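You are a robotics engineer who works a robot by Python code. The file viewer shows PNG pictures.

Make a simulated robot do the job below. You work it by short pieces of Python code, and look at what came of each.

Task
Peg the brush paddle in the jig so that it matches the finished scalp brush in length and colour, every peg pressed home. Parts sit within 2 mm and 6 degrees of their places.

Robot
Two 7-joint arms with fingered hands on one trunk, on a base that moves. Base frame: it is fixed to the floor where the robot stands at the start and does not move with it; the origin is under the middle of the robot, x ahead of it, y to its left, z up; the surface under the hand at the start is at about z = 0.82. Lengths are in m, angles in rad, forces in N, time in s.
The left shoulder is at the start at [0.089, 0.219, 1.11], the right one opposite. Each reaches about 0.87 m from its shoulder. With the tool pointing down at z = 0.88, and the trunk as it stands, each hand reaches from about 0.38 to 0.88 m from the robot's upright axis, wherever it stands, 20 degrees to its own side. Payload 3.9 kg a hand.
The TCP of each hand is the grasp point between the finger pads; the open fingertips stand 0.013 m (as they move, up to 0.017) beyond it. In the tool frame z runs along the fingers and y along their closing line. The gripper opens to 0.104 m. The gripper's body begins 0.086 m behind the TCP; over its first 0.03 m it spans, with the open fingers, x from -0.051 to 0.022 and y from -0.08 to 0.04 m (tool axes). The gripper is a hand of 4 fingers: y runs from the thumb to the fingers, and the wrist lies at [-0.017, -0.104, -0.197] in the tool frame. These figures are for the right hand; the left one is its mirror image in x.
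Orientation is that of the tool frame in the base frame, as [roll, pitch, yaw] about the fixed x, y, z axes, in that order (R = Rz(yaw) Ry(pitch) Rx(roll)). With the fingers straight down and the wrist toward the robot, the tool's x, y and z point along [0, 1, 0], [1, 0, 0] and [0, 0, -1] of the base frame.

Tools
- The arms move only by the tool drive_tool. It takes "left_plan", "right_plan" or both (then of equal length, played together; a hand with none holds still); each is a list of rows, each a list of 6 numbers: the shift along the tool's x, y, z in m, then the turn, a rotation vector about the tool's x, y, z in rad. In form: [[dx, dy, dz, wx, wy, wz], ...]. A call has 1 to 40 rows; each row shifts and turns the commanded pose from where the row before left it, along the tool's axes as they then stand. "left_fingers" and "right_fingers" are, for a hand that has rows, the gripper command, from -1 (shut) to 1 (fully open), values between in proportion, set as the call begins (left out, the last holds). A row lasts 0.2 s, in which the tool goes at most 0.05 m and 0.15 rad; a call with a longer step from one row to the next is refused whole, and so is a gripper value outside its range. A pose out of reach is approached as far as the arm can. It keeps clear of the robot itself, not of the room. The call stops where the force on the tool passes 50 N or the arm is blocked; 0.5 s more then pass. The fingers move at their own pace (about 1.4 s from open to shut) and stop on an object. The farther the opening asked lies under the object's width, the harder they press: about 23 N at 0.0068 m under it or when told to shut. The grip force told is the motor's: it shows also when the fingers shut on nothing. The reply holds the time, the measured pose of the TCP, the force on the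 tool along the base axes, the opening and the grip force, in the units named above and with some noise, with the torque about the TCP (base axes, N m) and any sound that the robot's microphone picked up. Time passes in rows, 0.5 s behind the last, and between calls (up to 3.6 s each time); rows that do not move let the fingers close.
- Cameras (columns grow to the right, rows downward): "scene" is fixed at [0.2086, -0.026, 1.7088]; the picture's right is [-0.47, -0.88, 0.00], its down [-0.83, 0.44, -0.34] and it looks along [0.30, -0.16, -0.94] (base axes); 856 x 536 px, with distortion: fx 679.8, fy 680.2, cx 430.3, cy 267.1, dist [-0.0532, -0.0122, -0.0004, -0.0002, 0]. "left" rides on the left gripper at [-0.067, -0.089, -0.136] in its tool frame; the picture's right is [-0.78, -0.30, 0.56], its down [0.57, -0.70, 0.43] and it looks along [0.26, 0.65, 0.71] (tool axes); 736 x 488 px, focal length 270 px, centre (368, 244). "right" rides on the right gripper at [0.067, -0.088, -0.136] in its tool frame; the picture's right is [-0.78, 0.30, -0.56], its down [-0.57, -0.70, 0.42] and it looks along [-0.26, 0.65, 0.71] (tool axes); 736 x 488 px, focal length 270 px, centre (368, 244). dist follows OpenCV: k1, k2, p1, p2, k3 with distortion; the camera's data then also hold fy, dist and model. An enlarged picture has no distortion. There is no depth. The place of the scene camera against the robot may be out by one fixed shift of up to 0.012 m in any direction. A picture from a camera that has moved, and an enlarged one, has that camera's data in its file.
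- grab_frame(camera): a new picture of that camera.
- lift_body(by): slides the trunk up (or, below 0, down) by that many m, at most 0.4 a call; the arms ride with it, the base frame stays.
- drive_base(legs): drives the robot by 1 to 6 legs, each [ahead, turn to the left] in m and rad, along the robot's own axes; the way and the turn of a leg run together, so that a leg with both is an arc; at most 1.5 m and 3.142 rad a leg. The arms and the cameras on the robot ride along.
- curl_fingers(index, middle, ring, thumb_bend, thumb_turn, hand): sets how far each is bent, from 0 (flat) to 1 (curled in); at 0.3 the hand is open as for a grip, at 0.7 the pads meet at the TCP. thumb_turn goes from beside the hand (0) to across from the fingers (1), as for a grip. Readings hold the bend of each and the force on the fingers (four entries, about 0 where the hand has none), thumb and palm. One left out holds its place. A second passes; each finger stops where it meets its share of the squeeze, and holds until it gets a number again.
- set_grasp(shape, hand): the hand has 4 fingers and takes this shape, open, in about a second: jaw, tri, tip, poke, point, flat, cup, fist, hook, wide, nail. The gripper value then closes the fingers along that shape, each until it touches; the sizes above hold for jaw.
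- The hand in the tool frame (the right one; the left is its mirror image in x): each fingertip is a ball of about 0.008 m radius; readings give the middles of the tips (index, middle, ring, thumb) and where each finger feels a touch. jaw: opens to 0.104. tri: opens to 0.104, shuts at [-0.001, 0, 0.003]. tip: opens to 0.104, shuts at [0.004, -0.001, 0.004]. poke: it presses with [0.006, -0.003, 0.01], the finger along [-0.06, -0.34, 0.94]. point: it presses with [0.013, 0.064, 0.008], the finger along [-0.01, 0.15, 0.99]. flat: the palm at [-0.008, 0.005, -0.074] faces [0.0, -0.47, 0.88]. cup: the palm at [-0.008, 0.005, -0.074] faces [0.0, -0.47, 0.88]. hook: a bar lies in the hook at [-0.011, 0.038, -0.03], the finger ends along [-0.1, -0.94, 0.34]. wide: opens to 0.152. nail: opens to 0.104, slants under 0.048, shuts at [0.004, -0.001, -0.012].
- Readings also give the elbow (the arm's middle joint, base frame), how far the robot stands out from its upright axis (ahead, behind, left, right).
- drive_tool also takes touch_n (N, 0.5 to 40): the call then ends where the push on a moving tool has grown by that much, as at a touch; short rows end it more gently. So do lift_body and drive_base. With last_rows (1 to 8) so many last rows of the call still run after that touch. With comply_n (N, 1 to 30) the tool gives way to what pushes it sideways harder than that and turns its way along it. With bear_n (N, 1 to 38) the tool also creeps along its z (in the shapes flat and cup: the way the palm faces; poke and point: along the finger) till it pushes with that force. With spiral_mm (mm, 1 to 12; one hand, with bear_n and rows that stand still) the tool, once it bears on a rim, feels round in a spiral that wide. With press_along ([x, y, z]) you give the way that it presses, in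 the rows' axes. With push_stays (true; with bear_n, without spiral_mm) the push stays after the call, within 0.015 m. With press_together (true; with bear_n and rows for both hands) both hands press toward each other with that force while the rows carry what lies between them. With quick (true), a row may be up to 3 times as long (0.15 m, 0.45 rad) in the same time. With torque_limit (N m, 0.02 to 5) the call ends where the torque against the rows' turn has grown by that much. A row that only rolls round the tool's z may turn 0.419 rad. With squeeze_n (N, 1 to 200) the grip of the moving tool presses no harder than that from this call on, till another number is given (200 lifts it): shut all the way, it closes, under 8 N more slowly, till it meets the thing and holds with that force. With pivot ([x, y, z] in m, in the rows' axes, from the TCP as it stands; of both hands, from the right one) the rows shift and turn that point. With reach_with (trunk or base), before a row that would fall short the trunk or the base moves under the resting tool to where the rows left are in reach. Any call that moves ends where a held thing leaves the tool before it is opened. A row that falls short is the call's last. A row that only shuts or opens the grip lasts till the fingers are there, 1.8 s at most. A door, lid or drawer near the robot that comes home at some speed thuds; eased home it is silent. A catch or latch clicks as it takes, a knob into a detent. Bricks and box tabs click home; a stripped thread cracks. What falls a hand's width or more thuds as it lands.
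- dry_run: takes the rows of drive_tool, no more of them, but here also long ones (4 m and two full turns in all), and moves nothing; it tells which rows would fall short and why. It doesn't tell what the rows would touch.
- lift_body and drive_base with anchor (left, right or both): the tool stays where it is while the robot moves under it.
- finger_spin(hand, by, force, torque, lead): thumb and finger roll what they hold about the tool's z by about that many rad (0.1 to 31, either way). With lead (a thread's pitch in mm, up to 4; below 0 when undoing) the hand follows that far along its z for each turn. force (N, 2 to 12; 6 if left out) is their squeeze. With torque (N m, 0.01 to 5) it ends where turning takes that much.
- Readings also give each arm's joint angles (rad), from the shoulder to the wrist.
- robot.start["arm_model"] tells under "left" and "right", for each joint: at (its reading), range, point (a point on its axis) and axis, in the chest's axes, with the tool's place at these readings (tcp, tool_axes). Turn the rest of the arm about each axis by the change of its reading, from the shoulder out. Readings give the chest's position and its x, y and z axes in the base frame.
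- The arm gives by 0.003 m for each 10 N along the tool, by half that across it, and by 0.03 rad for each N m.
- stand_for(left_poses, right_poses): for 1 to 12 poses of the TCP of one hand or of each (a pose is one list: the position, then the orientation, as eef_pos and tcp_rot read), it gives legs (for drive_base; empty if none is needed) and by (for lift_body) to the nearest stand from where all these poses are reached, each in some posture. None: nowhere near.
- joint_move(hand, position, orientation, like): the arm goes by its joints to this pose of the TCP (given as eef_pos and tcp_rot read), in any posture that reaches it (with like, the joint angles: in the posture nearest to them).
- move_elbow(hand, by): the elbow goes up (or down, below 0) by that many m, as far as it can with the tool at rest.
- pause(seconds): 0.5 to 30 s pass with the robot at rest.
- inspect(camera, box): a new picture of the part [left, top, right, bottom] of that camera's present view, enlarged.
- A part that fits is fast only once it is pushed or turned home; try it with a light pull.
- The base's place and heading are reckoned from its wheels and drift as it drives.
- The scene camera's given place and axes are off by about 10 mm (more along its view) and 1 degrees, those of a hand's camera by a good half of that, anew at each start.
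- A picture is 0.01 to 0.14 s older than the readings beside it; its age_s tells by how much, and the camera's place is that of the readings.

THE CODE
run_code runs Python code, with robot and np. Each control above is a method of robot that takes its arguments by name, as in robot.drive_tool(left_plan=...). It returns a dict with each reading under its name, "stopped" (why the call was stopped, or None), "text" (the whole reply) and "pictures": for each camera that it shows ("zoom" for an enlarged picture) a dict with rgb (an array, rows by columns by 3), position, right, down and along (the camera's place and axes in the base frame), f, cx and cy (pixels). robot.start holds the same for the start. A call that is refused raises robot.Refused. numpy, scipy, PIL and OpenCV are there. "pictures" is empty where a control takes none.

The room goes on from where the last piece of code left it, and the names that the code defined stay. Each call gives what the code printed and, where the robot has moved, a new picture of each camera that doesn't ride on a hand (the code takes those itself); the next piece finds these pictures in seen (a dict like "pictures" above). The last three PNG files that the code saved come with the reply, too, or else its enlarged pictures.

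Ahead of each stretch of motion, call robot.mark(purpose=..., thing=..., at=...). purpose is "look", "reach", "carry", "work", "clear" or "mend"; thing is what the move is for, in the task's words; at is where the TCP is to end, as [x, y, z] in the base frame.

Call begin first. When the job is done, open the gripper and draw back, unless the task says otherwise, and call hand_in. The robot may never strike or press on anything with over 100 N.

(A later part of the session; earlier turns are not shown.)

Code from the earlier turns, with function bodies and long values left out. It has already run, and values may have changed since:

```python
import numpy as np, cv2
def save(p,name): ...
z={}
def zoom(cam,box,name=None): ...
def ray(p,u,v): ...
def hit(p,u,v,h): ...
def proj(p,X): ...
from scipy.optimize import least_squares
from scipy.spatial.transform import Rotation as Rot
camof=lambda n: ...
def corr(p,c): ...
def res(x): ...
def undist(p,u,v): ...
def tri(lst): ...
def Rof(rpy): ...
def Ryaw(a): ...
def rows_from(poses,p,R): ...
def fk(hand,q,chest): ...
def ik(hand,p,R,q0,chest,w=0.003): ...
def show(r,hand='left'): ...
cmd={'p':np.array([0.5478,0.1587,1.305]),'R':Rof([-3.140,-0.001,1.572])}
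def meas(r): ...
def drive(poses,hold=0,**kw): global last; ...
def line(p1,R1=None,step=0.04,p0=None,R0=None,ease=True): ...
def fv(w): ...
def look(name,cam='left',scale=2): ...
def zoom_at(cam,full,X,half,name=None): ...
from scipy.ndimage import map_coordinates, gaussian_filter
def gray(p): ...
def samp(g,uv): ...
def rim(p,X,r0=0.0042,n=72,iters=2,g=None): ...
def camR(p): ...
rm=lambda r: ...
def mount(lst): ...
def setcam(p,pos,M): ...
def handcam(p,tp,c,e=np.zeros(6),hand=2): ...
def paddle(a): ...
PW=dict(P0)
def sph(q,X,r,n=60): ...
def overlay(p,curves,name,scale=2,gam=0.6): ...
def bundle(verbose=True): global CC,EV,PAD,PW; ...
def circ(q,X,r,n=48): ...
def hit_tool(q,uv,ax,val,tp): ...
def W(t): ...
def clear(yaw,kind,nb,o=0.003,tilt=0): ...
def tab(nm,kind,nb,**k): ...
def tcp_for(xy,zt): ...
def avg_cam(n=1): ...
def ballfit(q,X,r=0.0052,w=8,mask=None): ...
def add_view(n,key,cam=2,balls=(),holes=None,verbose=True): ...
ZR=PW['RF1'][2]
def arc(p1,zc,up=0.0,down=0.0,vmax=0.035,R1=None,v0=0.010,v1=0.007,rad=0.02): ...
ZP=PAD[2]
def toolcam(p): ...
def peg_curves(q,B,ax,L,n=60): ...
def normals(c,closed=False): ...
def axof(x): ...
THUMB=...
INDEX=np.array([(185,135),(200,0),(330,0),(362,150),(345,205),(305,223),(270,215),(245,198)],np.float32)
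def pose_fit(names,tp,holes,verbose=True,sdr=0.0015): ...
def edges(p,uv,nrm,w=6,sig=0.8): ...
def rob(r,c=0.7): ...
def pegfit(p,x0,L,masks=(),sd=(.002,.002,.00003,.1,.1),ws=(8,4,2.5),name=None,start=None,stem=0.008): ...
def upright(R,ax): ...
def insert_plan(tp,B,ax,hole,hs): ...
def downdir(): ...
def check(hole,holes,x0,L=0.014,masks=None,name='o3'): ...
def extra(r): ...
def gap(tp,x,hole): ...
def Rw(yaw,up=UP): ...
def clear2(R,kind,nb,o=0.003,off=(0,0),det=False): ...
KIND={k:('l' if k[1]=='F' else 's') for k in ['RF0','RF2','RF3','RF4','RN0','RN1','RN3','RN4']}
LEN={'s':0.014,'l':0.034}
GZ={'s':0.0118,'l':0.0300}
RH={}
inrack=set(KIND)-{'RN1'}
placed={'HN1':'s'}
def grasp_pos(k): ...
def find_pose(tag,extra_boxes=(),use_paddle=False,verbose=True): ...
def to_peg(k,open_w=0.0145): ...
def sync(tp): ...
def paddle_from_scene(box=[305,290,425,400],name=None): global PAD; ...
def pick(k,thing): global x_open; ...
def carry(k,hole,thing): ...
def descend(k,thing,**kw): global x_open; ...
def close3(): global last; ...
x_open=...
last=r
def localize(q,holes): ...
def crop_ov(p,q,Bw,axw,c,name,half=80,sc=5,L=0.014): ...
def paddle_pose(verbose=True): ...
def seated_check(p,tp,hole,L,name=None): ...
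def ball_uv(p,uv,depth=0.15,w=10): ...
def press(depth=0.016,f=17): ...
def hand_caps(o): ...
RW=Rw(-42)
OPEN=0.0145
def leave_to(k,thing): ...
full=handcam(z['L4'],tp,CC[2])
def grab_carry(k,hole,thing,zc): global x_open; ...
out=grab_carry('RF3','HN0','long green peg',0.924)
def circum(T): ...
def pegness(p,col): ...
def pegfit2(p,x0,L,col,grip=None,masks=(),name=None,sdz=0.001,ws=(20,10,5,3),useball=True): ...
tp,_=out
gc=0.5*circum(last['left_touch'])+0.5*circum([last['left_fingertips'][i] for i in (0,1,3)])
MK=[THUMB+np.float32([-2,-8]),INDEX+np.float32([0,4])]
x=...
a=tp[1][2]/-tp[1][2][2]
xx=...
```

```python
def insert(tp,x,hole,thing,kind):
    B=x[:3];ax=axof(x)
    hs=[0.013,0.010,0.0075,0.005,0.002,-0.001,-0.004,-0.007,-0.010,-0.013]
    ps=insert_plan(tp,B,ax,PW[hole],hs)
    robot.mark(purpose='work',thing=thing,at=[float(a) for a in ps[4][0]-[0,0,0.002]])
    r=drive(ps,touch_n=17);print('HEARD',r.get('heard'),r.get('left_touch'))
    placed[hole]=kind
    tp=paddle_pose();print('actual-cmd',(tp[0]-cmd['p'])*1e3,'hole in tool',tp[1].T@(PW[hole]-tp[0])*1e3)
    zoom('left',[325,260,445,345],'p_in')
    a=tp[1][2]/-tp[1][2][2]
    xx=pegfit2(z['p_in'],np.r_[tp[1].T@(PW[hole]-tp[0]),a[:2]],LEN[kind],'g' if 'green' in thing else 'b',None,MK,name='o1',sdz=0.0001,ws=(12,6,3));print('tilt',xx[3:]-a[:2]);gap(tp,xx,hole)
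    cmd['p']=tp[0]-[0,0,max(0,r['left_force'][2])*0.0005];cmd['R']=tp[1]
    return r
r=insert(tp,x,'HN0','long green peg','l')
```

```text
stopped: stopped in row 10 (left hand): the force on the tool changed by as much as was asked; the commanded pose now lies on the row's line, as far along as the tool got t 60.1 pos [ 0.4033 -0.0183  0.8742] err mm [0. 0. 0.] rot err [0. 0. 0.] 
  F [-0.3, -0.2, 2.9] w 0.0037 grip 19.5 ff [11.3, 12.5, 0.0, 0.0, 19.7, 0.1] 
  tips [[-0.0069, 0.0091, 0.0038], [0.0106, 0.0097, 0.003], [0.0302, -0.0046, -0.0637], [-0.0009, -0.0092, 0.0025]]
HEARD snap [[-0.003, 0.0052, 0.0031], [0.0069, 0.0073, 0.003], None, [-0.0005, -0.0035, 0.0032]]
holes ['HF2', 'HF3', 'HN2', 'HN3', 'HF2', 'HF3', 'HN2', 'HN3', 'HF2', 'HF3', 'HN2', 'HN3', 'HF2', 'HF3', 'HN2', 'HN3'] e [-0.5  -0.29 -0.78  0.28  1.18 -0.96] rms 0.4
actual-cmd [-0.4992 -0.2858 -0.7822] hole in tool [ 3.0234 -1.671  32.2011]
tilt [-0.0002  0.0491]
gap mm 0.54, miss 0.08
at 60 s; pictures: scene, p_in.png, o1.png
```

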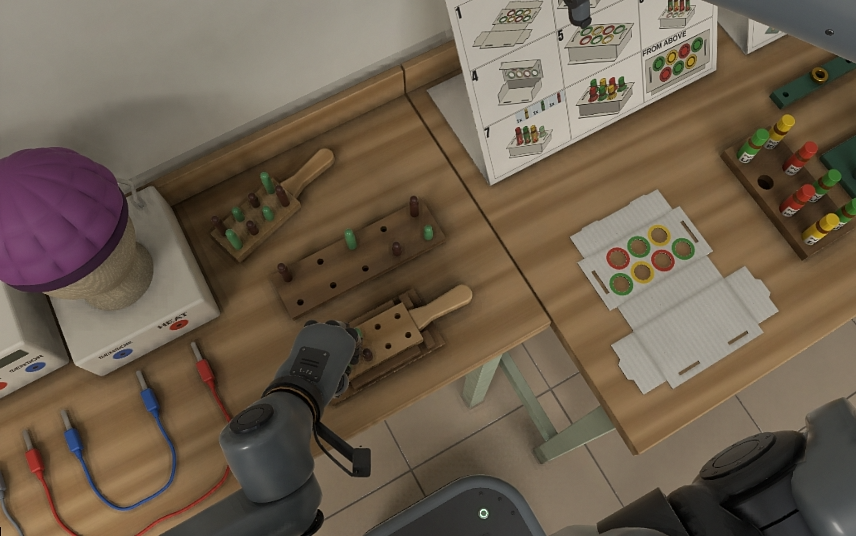

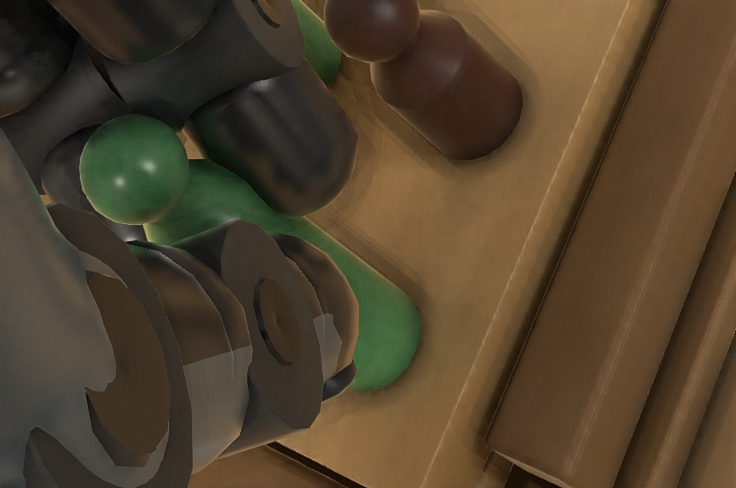

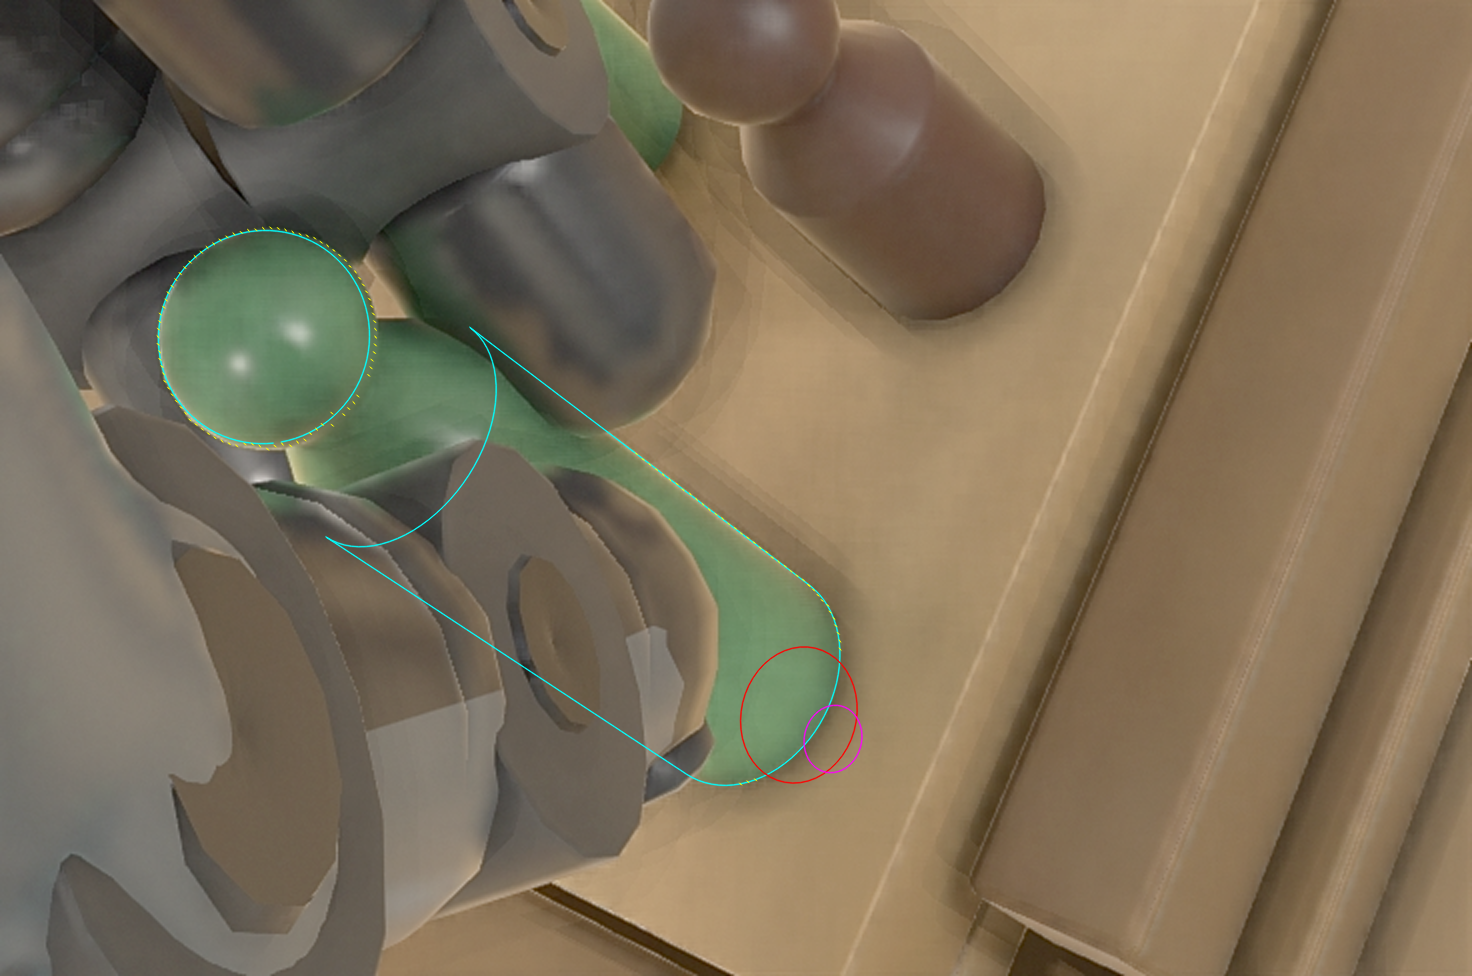

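```python
def leave_to(k,thing):
    g=grasp_pos(k);hz=ZR+LEN[KIND[k]]+0.016+0.012+0.004
    top=max([ZP+LEN[v]+0.016 for v in placed.values()]+[ZR+0.05])
    ps=[(cmd['p'],cmd['R'])]+arc(np.r_[g[:2],hz],max(top+0.012+0.016,hz+0.008),up=0.028,down=0.004,R1=RW,vmax=0.04)
    robot.mark(purpose='reach',thing=thing,at=[float(a) for a in g])
    r=drive(ps,left_fingers=fv(OPEN))
    if r['stopped']: return None
    tp=find_pose('x');print('actual-cmd',(tp[0]-cmd['p'])*1e3,Rot.from_matrix(tp[1]@cmd['R'].T).as_rotvec());sync(tp);return tp
def refit(k,thing,name='o1'):
    gc=0.5*circum(last['left_touch'])+0.5*circum([last['left_fingertips'][i] for i in (0,1,3)]);print('grip',gc*1e3)
    B0=RW.T@(RH[k]-grasp_pos(k))+[0,0.0005,-0.001];col='g' if 'green' in thing else 'b'
    for gr in [None,gc]:
        x=pegfit2(z['p_hover'],np.r_[B0,-0.02,0.1],LEN[KIND[k]],col,gr,MK,name=name,ws=(16,8,5,3));print(x*1e3,'axis at grip',(x[:3]+axof(x)*(GZ[KIND[k]]-.001))*1e3,'tip',(x[:3]-axof(x)*0.008)*1e3)
    return x
tp=leave_to('RF4','long brown peg')
if tp is not None:
    paddle_from_scene(name='s_pad')
    out=grab_carry('RF4','HF0','long brown peg',0.926)
    if out: tp=out[0];x=refit('RF4','long brown peg')
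```

```text
stopped: None t 63.8 pos [ 0.5576 -0.2031  0.8982] err mm [-0.4924  0.4783  0.0233] rot err [0.0049 0.004  0.0008] 
  F [0.0, -0.3, -0.9] w 0.0147 grip 0.0 ff [0.1, 0.0, 0.0, 0.1, 0.1, 0.1] 
  tips [[-0.0093, 0.0154, 0.0052], [0.0107, 0.015, 0.0036], [0.0304, -0.0074, -0.0537], [0.0001, -0.0163, 0.0027]]
used ['RN4', 'RN3', 'RF3'] e [ 1.14  0.12  0.26 -0.28  0.52 -0.49] rms 0.85
actual-cmd [0.6452 0.5976 0.2793] [0.0046 0.0046 0.0003]
paddle moved [ 0.    0.   -0.41] ['HF0', 'HF2', 'HF3', 'HN2', 'HN3']
stopped: None t 65.7 pos [ 0.5591 -0.2024  0.8646] err mm [ 1.0076  1.1783 -1.1343] rot err [ 0.0019 -0.0067  0.001 ] 
  F [-0.5, 0.1, -0.1] w 0.0147 grip 0.0 ff [0.0, 0.0, 0.0, 0.1, 0.1, 0.0] 
  tips [[-0.0093, 0.0154, 0.0052], [0.0107, 0.015, 0.0036], [0.0304, -0.0074, -0.0537], [0.0001, -0.0163, 0.0027]]
planned [ 2.7984 -0.9945 33.5208] seen [ 2.7515 -0.2392 33.5158 -5.8253 80.7473]
stopped: None t 66.6 pos [ 0.5593 -0.2024  0.8647] err mm [ 1.2076  1.1783 -1.0343] rot err [ 0.0005 -0.0054  0.001 ] 
  F [-0.2, -0.5, -0.4] w 0.004 grip 17.6 ff [4.2, 2.8, 0.1, 0.2, 7.3, 0.1] 
  tips [[-0.0072, 0.0085, 0.0044], [0.0108, 0.0094, 0.0033], [0.0302, -0.0067, -0.0554], [0.0002, -0.0124, 0.0035]]
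[[-0.003, 0.0056, 0.0042], [0.0059, 0.0044, 0.0031], None, [-0.0003, -0.0067, 0.003]]
stopped: None t 69.2 pos [ 0.4326 -0.0204  0.8892] err mm [-0.9456 -1.3249 -0.5446] rot err [ 0.0005 -0.0054  0.001 ] 
  F [-0.3, -0.2, -0.1] w 0.0025 grip 19.8 ff [10.3, 10.7, 0.0, 0.0, 18.3, 0.0] 
  tips [[-0.0066, 0.0077, 0.0037], [0.0106, 0.0074, 0.0035], [0.0299, -0.0042, -0.0652], [-0.0003, -0.0101, 0.0019]]
[[-0.003, 0.0046, 0.004], [0.0068, 0.006, 0.0037], None, [-0.0002, -0.0049, 0.0031]]
holes ['HF2', 'HF3', 'HN2', 'HN3', 'HF2', 'HF3', 'HN3', 'HF2', 'HN2', 'HN3', 'HF2', 'HF3', 'HN2', 'HN3'] e [ 0.23  0.8  -0.72 -0.39  1.11  0.37] rms 0.47
actual-cmd [-0.7191 -0.5288 -1.2654] [ 0.0001 -0.0043  0.0014]
held [  3.3915  -0.5505  32.7166 -19.5657 121.5214] axis at grip [2.8089 3.0678 2.9413]
grip [2.193  0.8733 3.3167]
[  3.468   -0.5467  32.3833 -26.3918 115.2607] axis at grip [2.7079 2.7727 3.5839] tip [ 3.6777 -1.4624 40.328 ]
[  2.8243  -1.3214  30.8367 -33.1164  97.2442] axis at grip [1.8689 1.484  1.9885] tip [ 3.0878 -2.0952 38.7948]
at 69 s; pictures: scene, p_open.png, p_hover.png, o1.png
```

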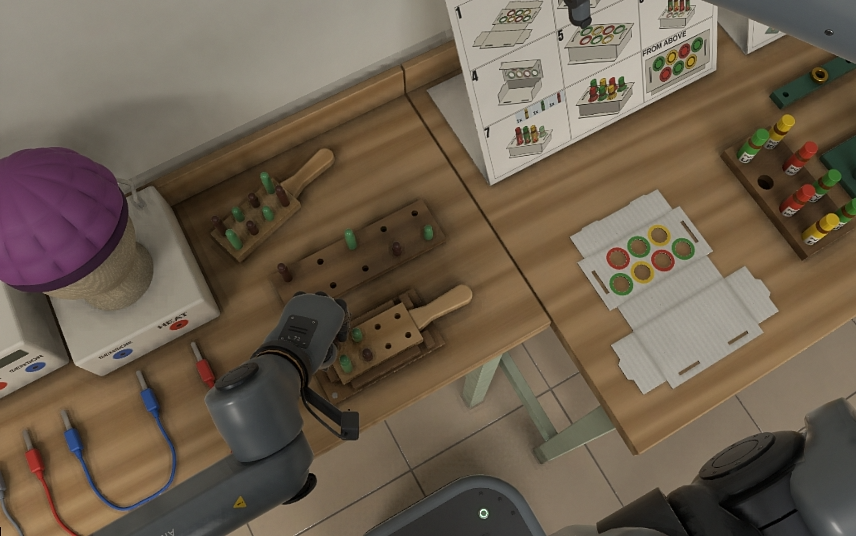

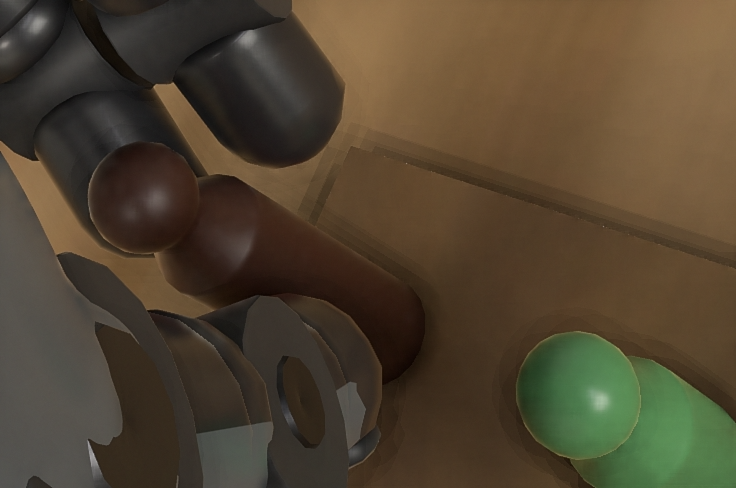

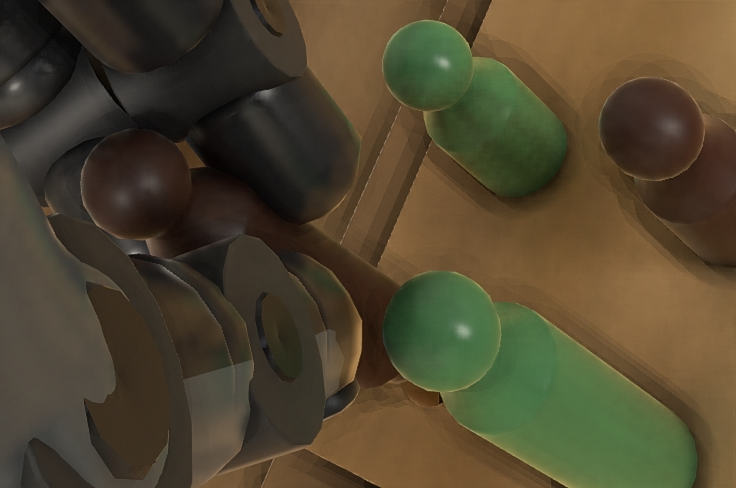

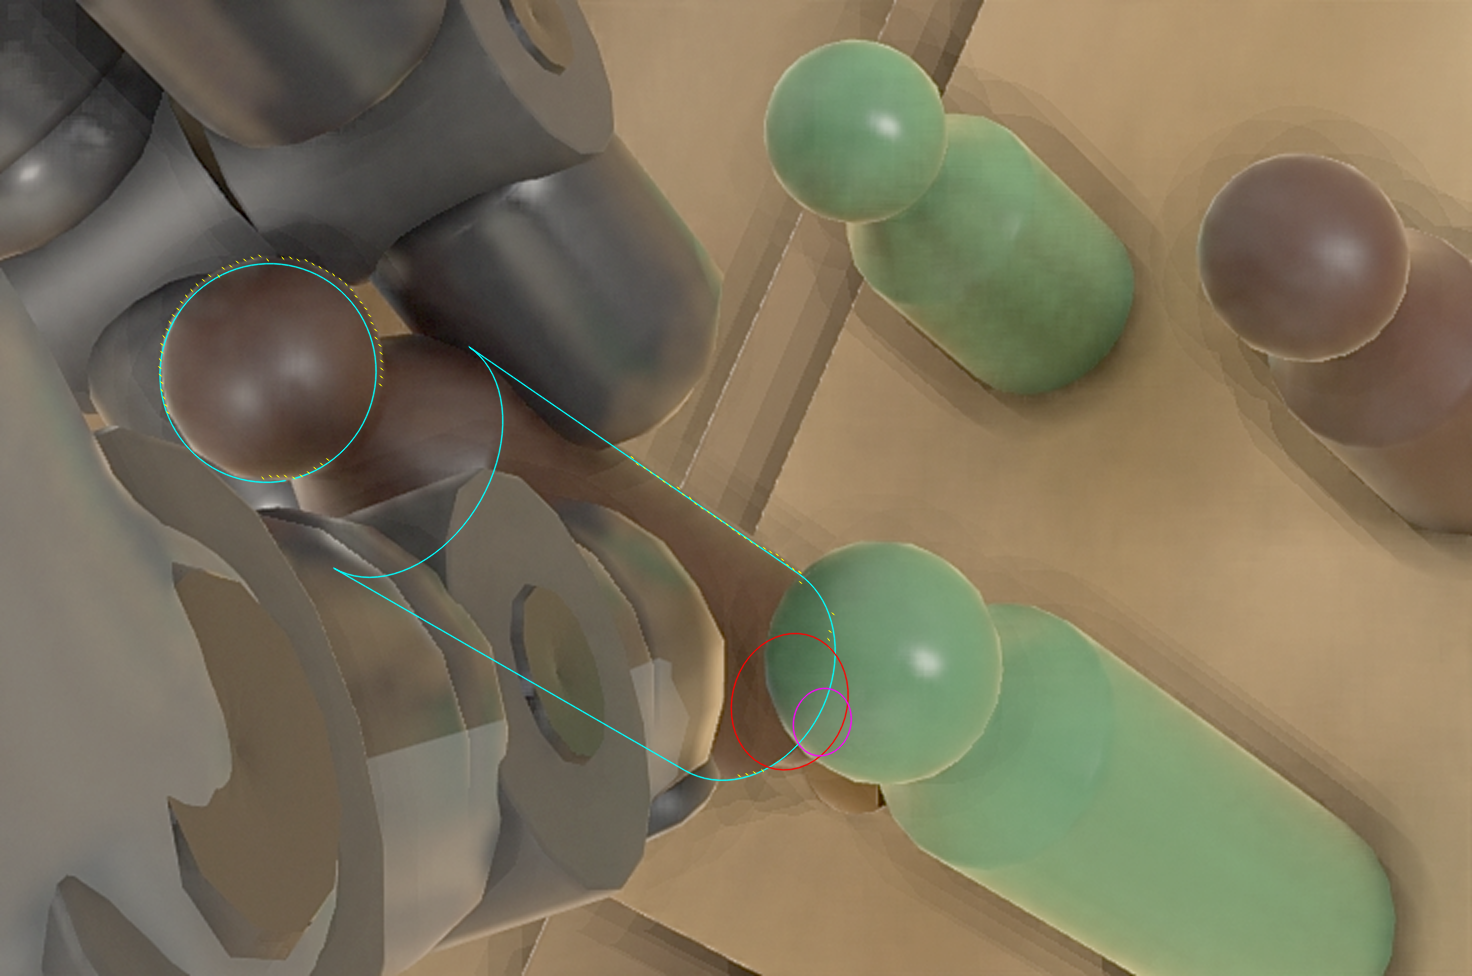

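```python
zoom('left',[370,255,480,365],'p_nb')
for h in ['HF1','HN0','HN1']: seated_check(z['p_nb'],tp,h,LEN[placed[h]])
x=np.array([0.0031,-0.00095,0.0315,-0.030,0.110])
r=insert(tp,x,'HF0','long brown peg','l')
```

```text
HF1 tilt [-0.026  0.028] gap mm 0.48, miss 0.06
HN0 tilt [-0.005  0.027] gap mm 0.79, miss 0.08
HN1 tilt [-0.012  0.005] gap mm 0.50, miss 0.06
stopped: stopped in row 10 (left hand): the force on the tool changed by as much as was asked; the commanded pose now lies on the row's line, as far along as the tool got t 71.8 pos [ 0.4337 -0.0179  0.8735] err mm [0. 0. 0.] rot err [0. 0. 0.] 
  F [0.0, -0.7, 2.6] w 0.0029 grip 19.7 ff [11.9, 12.2, 0.0, 0.0, 19.1, 0.1] 
  tips [[-0.0066, 0.0077, 0.0037], [0.0106, 0.0074, 0.0035], [0.0299, -0.0042, -0.0652], [-0.0003, -0.0101, 0.0019]]
HEARD snap [[-0.003, 0.0057, 0.0039], [0.0069, 0.006, 0.0047], None, [0.0002, -0.0038, 0.0034]]
holes ['HF2', 'HF3', 'HN2', 'HN3', 'HF2', 'HF3', 'HN3', 'HF2', 'HN2', 'HN3', 'HF2', 'HF3', 'HN2', 'HN3'] e [-0.32 -0.26 -1.09  0.22  0.66  0.01] rms 0.48
actual-cmd [-0.3205 -0.259  -1.0866] hole in tool [ 2.5091 -1.4747 31.1993]
tilt [-0.0196  0.0011]
gap mm 1.38, miss 0.60
at 72 s; pictures: scene, p_nb.png, p_in.png, o1.png
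```

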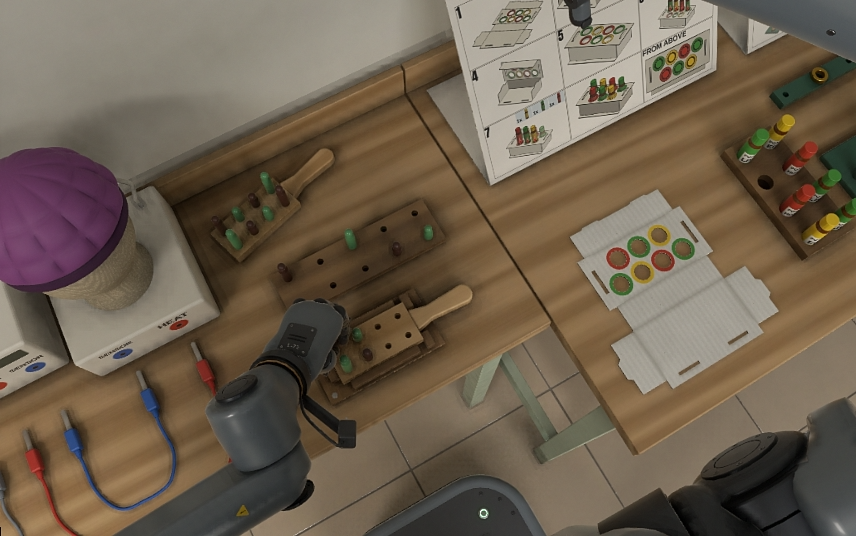

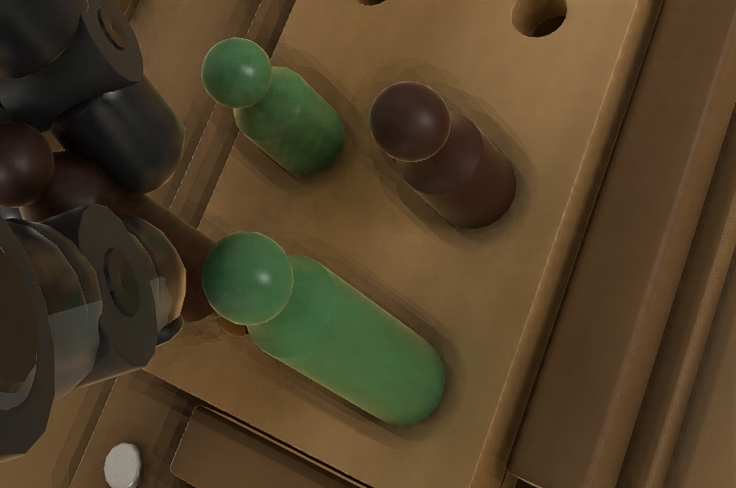

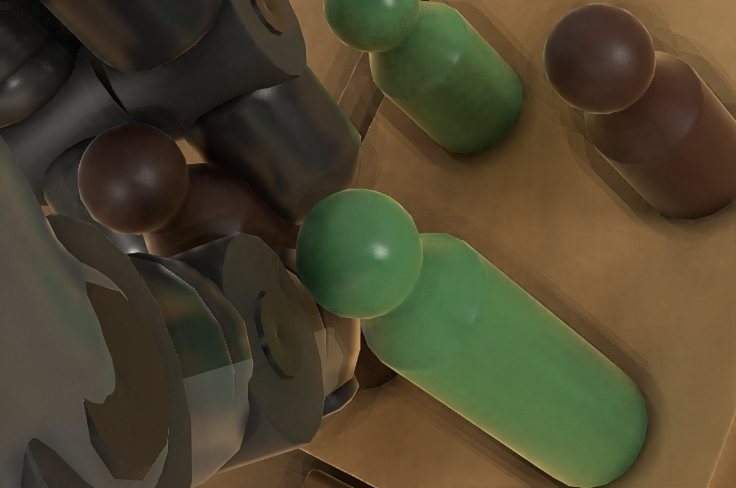

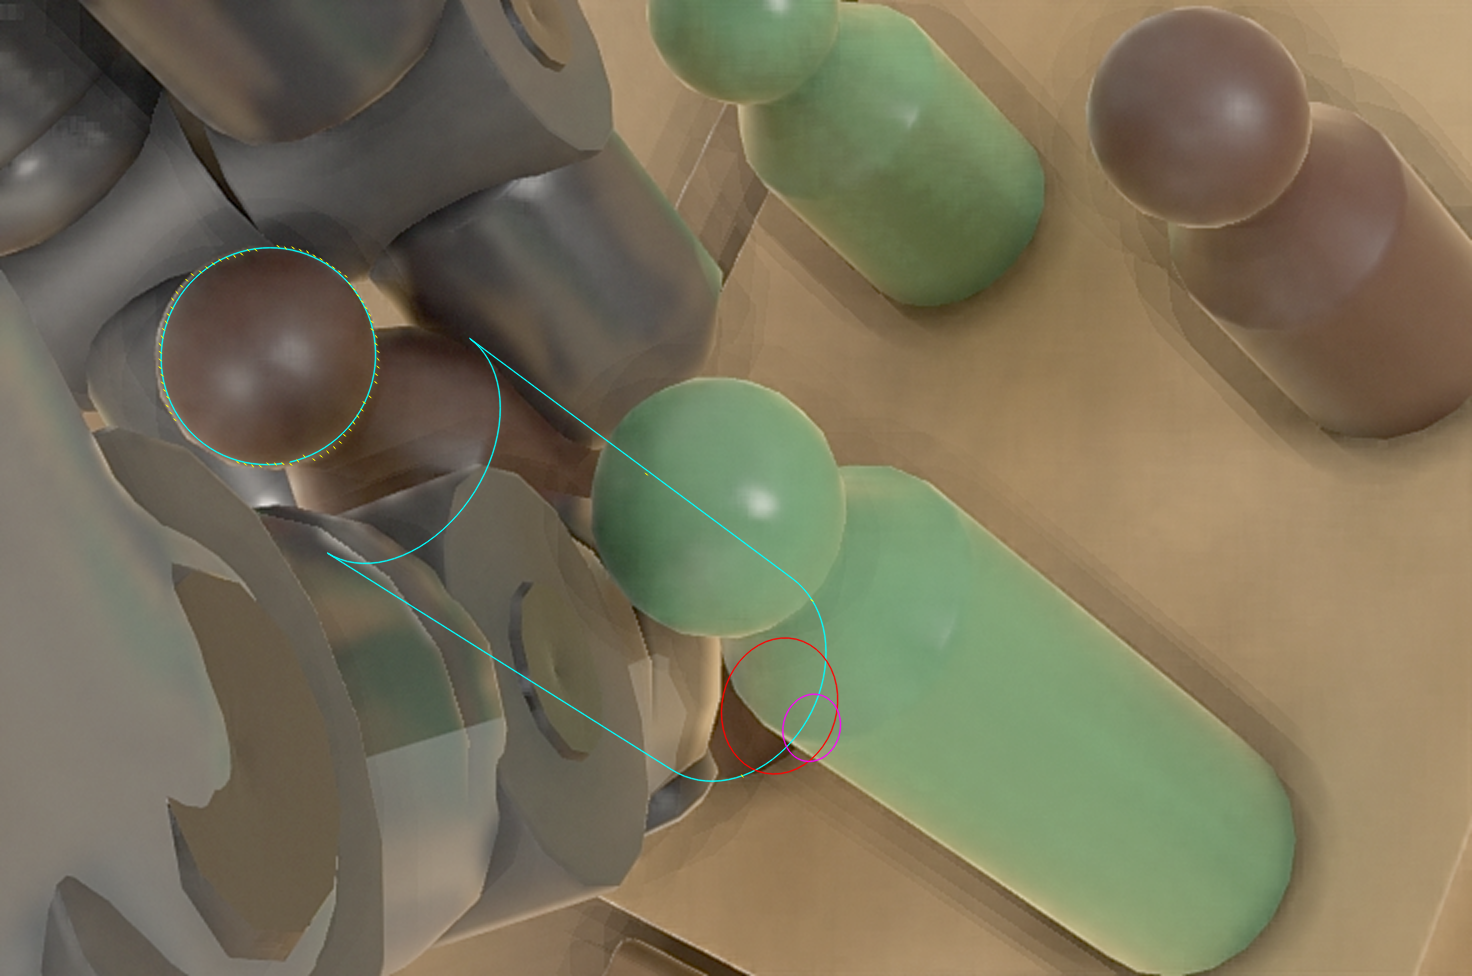

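```python
def insert(tp,x,hole,thing,kind):
    B=x[:3];ax=axof(x)
    hs=[0.013,0.010,0.0075,0.005,0.002,-0.001,-0.004,-0.007,-0.010,-0.013]
    ps=insert_plan(tp,B,ax,PW[hole],hs)
    yv=RW[:,1]*[1,1,0];ps=[(p-yv*0.0009*np.clip((0.005-h)/0.012,0,1),R) for (p,R),h in zip(ps,hs)]  # offsets the arm's give under load
    robot.mark(purpose='work',thing=thing,at=[float(a) for a in ps[4][0]-[0,0,0.002]])
    r=drive(ps,touch_n=17);print('HEARD',r.get('heard'),r.get('left_touch'))
    placed[hole]=kind
    tp=paddle_pose();print('actual-cmd',(tp[0]-cmd['p'])*1e3,'hole in tool',tp[1].T@(PW[hole]-tp[0])*1e3)
    zoom('left',[325,260,445,345],'p_in')
    a=tp[1][2]/-tp[1][2][2]
    xx=pegfit2(z['p_in'],np.r_[tp[1].T@(PW[hole]-tp[0]),a[:2]],LEN[kind],'g' if 'green' in thing else 'b',None,MK,name='o1',sdz=0.0001,ws=(12,6,3));print('tilt',xx[3:]-a[:2]);gap(tp,xx,hole)
    cmd['p']=tp[0]-[0,0,max(0,r['left_force'][2])*0.0005];cmd['R']=tp[1]
    return r
tp=leave_to('RN4','short green peg')
if tp is not None:
    paddle_from_scene(name='s_pad')
    out=grab_carry('RN4','HN2','short green peg',0.896)
    if out: tp=out[0];x=refit('RN4','short green peg')
```

```text
stopped: None t 75.5 pos [ 0.5189 -0.2048  0.8771] err mm [ 0.8076 -1.2217 -1.0767] rot err [0.004  0.0075 0.0028] 
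  F [0.0, 0.5, 0.8] w 0.0146 grip 0.0 ff [0.1, 0.0, 0.0, 0.0, 0.0, 0.0] 
  tips [[-0.0089, 0.0147, 0.0046], [0.0106, 0.015, 0.0045], [0.0296, -0.0068, -0.0535], [0.001, -0.0166, 0.0016]]
used ['RF2', 'RN3'] e [ 0.    0.98 -0.08 -0.    0.21 -0.21] rms 0.67
actual-cmd [ 0.8121 -0.2455 -1.152 ] [0.004  0.0077 0.0026]
stopped: None t 77.1 pos [ 0.5194 -0.2032  0.8489] err mm [1.3076 0.3783 0.5657] rot err [-0.0004 -0.0019  0.002 ] 
  F [-0.4, 0.5, 0.1] w 0.0146 grip 0.0 ff [0.0, 0.0, 0.0, 0.0, 0.0, 0.1] 
  tips [[-0.0089, 0.0147, 0.0046], [0.0106, 0.015, 0.0045], [0.0296, -0.0068, -0.0535], [0.001, -0.0166, 0.0016]]
planned [ 2.4513  0.2203 16.1667] seen [  1.3285   0.0246  16.161  -23.5769  64.2144]
stopped: None t 78.0 pos [ 0.5193 -0.2033  0.849 ] err mm [1.2076 0.2783 0.6657] rot err [-0.0004 -0.0019  0.002 ] 
  F [0.8, 0.9, 0.4] w 0.0069 grip 10.2 ff [1.6, 0.8, 0.1, 0.1, 2.5, 0.1] 
  tips [[-0.0072, 0.0101, 0.0041], [0.0106, 0.0075, 0.0025], [0.0302, -0.0073, -0.0544], [0.0001, -0.0135, 0.0036]]
[[-0.004, 0.0052, 0.0039], [0.0058, 0.0047, 0.0029], None, [0.0, -0.0058, 0.0034]]
at 78 s; pictures: scene, s_pad.png, p_open.png
```

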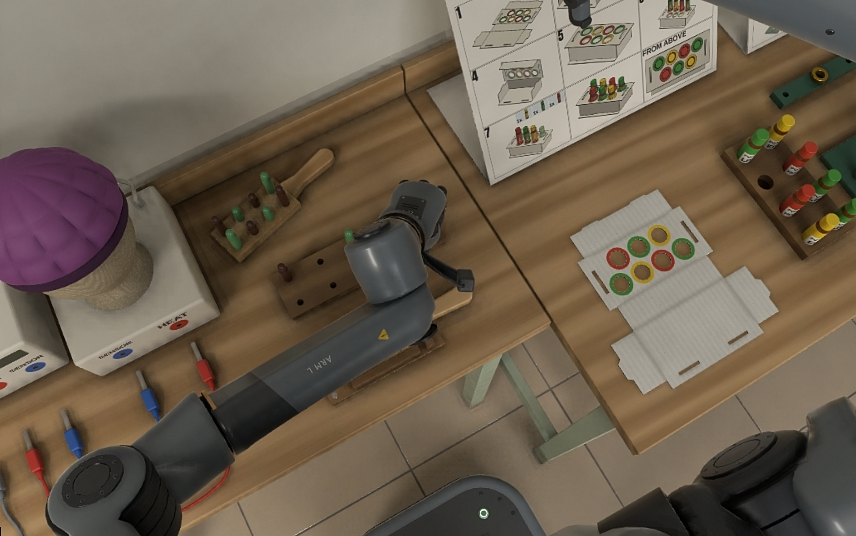

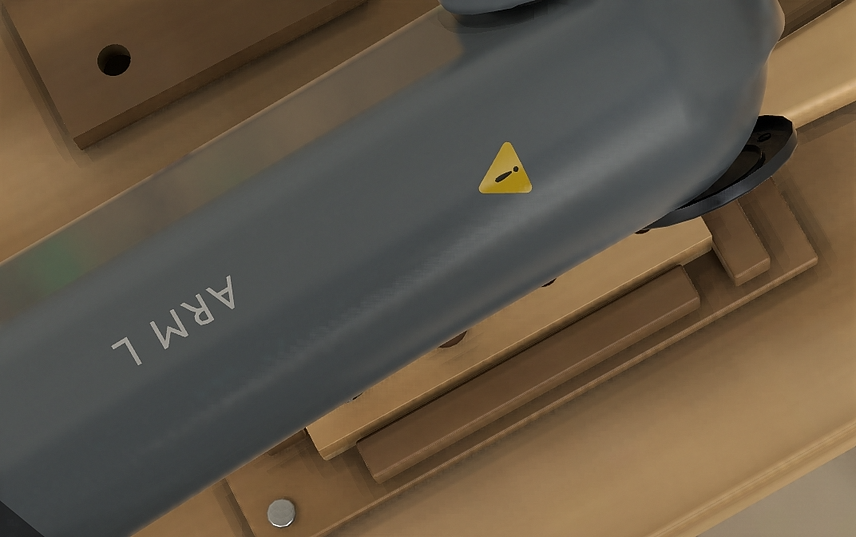

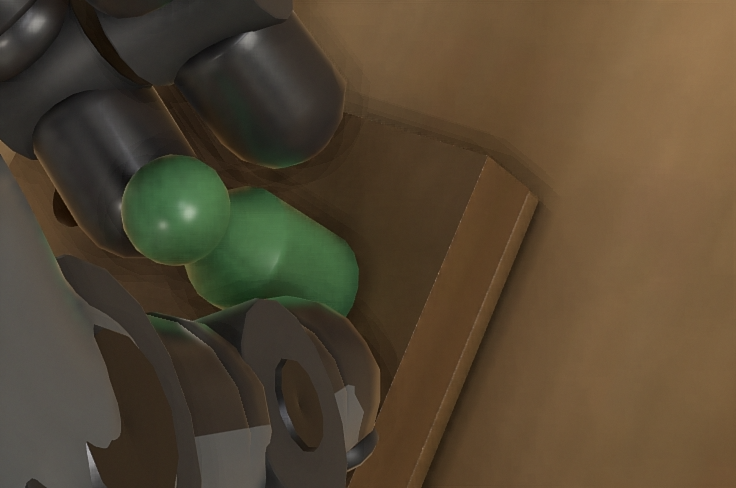

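```python
def carry_to(k,hole,thing,zc,wait=1):
    inrack.discard(k);PW[k]=RH[k].copy();B0=RW.T@(RH[k]-grasp_pos(k))
    seat=PW[hole]-RW@B0;robot.mark(purpose='carry',thing=thing,at=[float(a) for a in seat])
    r=drive([(cmd['p'],cmd['R'])]*wait+arc(seat+[0,0,0.015],zc,up=0.016,down=0.004,vmax=0.04));print(r.get('left_touch'))
    if r['stopped']: return None
    tp=paddle_pose();print('actual-cmd',(tp[0]-cmd['p'])*1e3,Rot.from_matrix(tp[1]@cmd['R'].T).as_rotvec());sync(tp)
    zoom('left',[325,260,445,345],'p_hover');return tp
tp=carry_to('RN4','HN2','short green peg',0.896)
if tp is not None: x=refit('RN4','short green peg');look('L8')
```

```text
stopped: None t 80.5 pos [ 0.4034 -0.0786  0.8724] err mm [-0.2325  0.4882  0.0554] rot err [-0.0025 -0.0027  0.003 ] 
  F [-0.4, -1.2, 0.4] w 0.0035 grip 20.3 ff [11.2, 9.4, 0.0, 0.1, 18.3, 0.0] 
  tips [[-0.0077, 0.0082, 0.0035], [0.0105, 0.0072, 0.0025], [0.0299, -0.0049, -0.0642], [-0.0001, -0.0108, 0.0026]]
[[-0.0039, 0.0062, 0.0038], [0.0066, 0.0034, 0.0051], None, [0.0001, -0.0047, 0.0033]]
holes ['HN3'] e [ 0.02  0.63 -0.16  0.22 -0.    0.02] rms 0.46
actual-cmd [-0.209   1.1193 -0.0996] [-0.0023 -0.0027  0.003 ]
grip [0.7594 1.1491 3.4667]
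[  1.1642  -0.0601  15.0811 -46.4569  93.1732] axis at grip [0.6282 1.0149 3.5435] tip [ 1.5338 -0.8015 23.0381]
[  1.2349   0.0278  15.2628 -44.357   94.9428] axis at grip [0.7232 1.1231 3.7259] tip [ 1.5878 -0.7276 23.2192]
at 80 s; pictures: scene, p_hover.png, o1.png, L8.png
```

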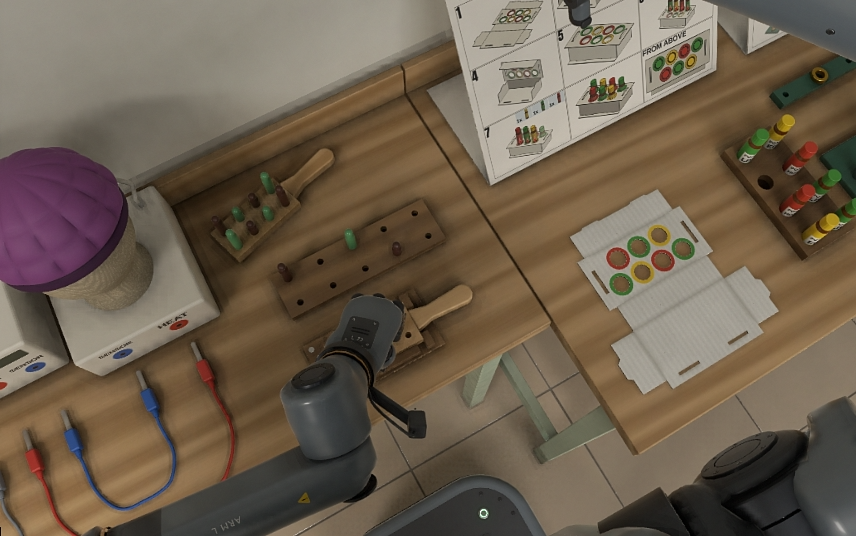

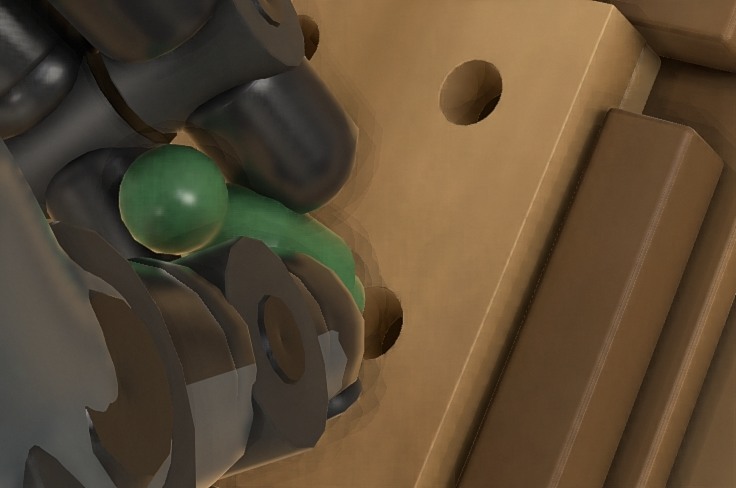

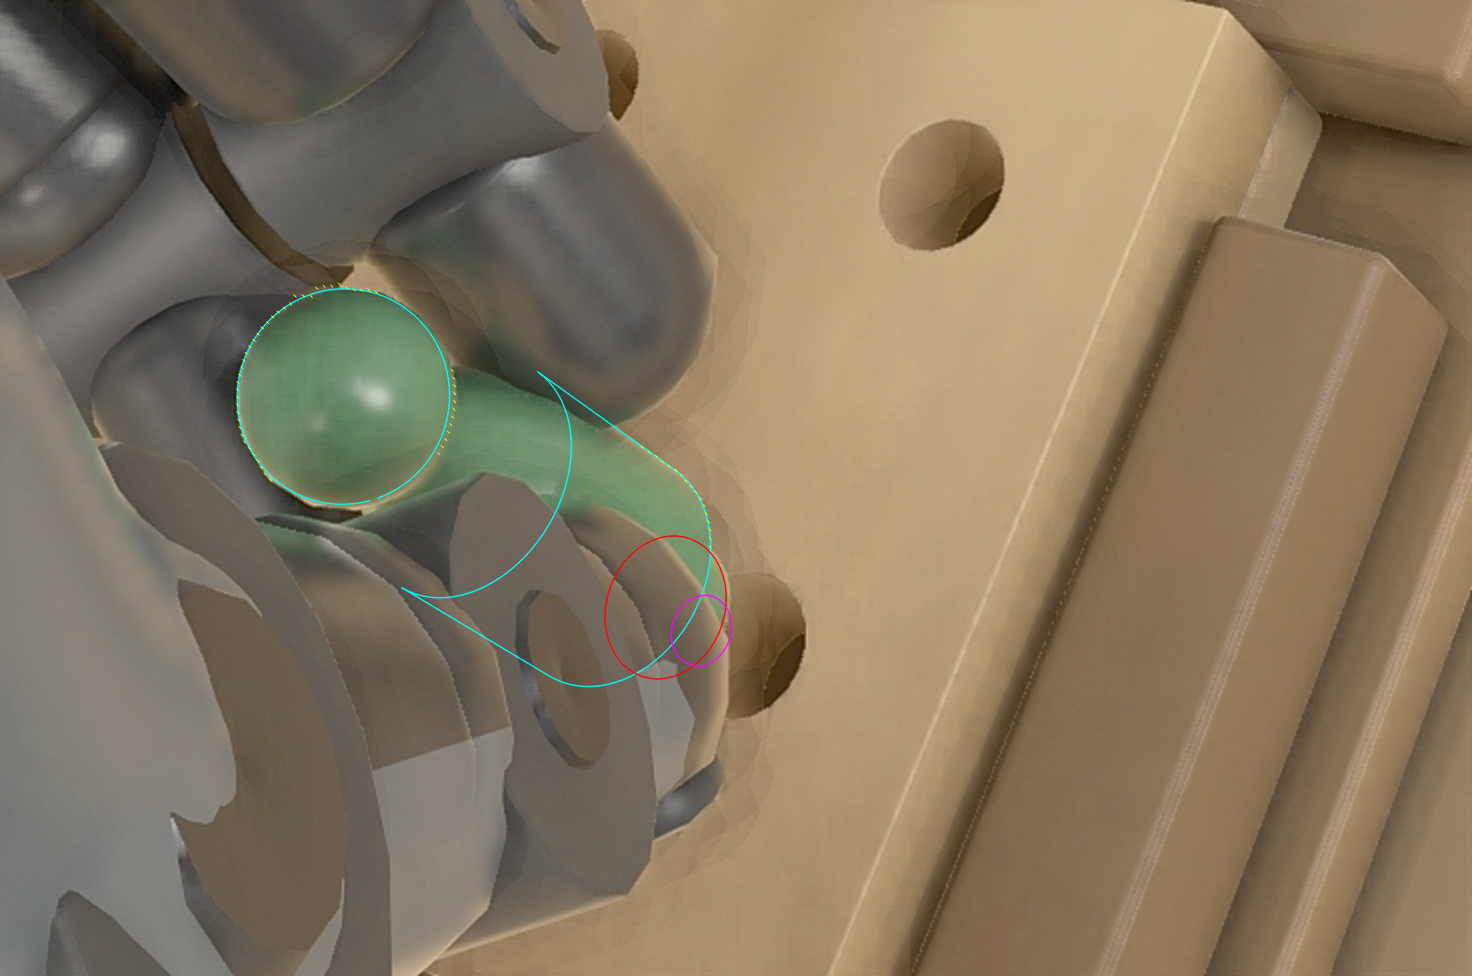

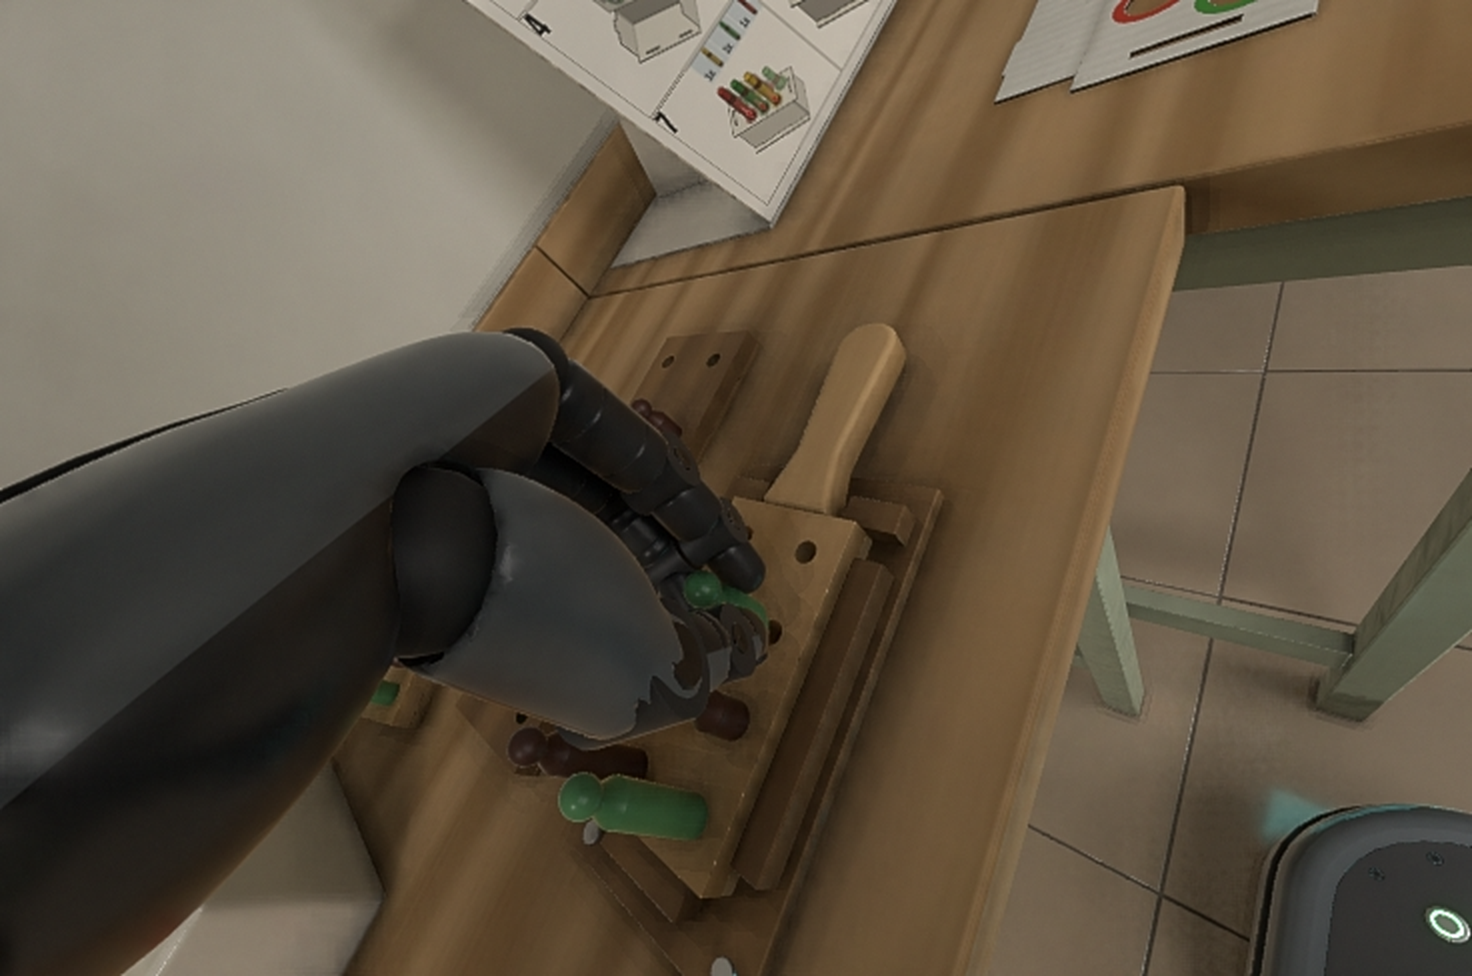

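```python
r=insert(tp,x,'HN2','short green peg','s')
```

```text
stopped: stopped in row 10 (left hand): the force on the tool changed by as much as was asked; the commanded pose now lies on the row's line, as far along as the tool got t 83.0 pos [ 0.4048 -0.078   0.8562] err mm [0. 0. 0.] rot err [0. 0. 0.] 
  F [0.8, 0.2, 2.4] w 0.0051 grip 20.4 ff [11.3, 11.8, 0.1, 0.1, 19.0, 0.1] 
  tips [[-0.0077, 0.0082, 0.0035], [0.0105, 0.0072, 0.0025], [0.0299, -0.0049, -0.0642], [-0.0002, -0.0101, 0.0014]]
HEARD snap [[-0.0045, 0.0061, 0.0033], [0.0069, 0.0034, 0.0053], None, [-0.0009, -0.0041, 0.0028]]
holes ['HN3'] e [-0.22  0.15 -0.23  0.08  0.03 -0.06] rms 0.25
actual-cmd [-0.2181  0.1516 -0.2273] hole in tool [ 1.1883 -0.012  14.8224]
tilt [-0.0018  0.0116]
gap mm 0.32, miss 0.05
at 83 s; pictures: scene, p_in.png, o1.png
```

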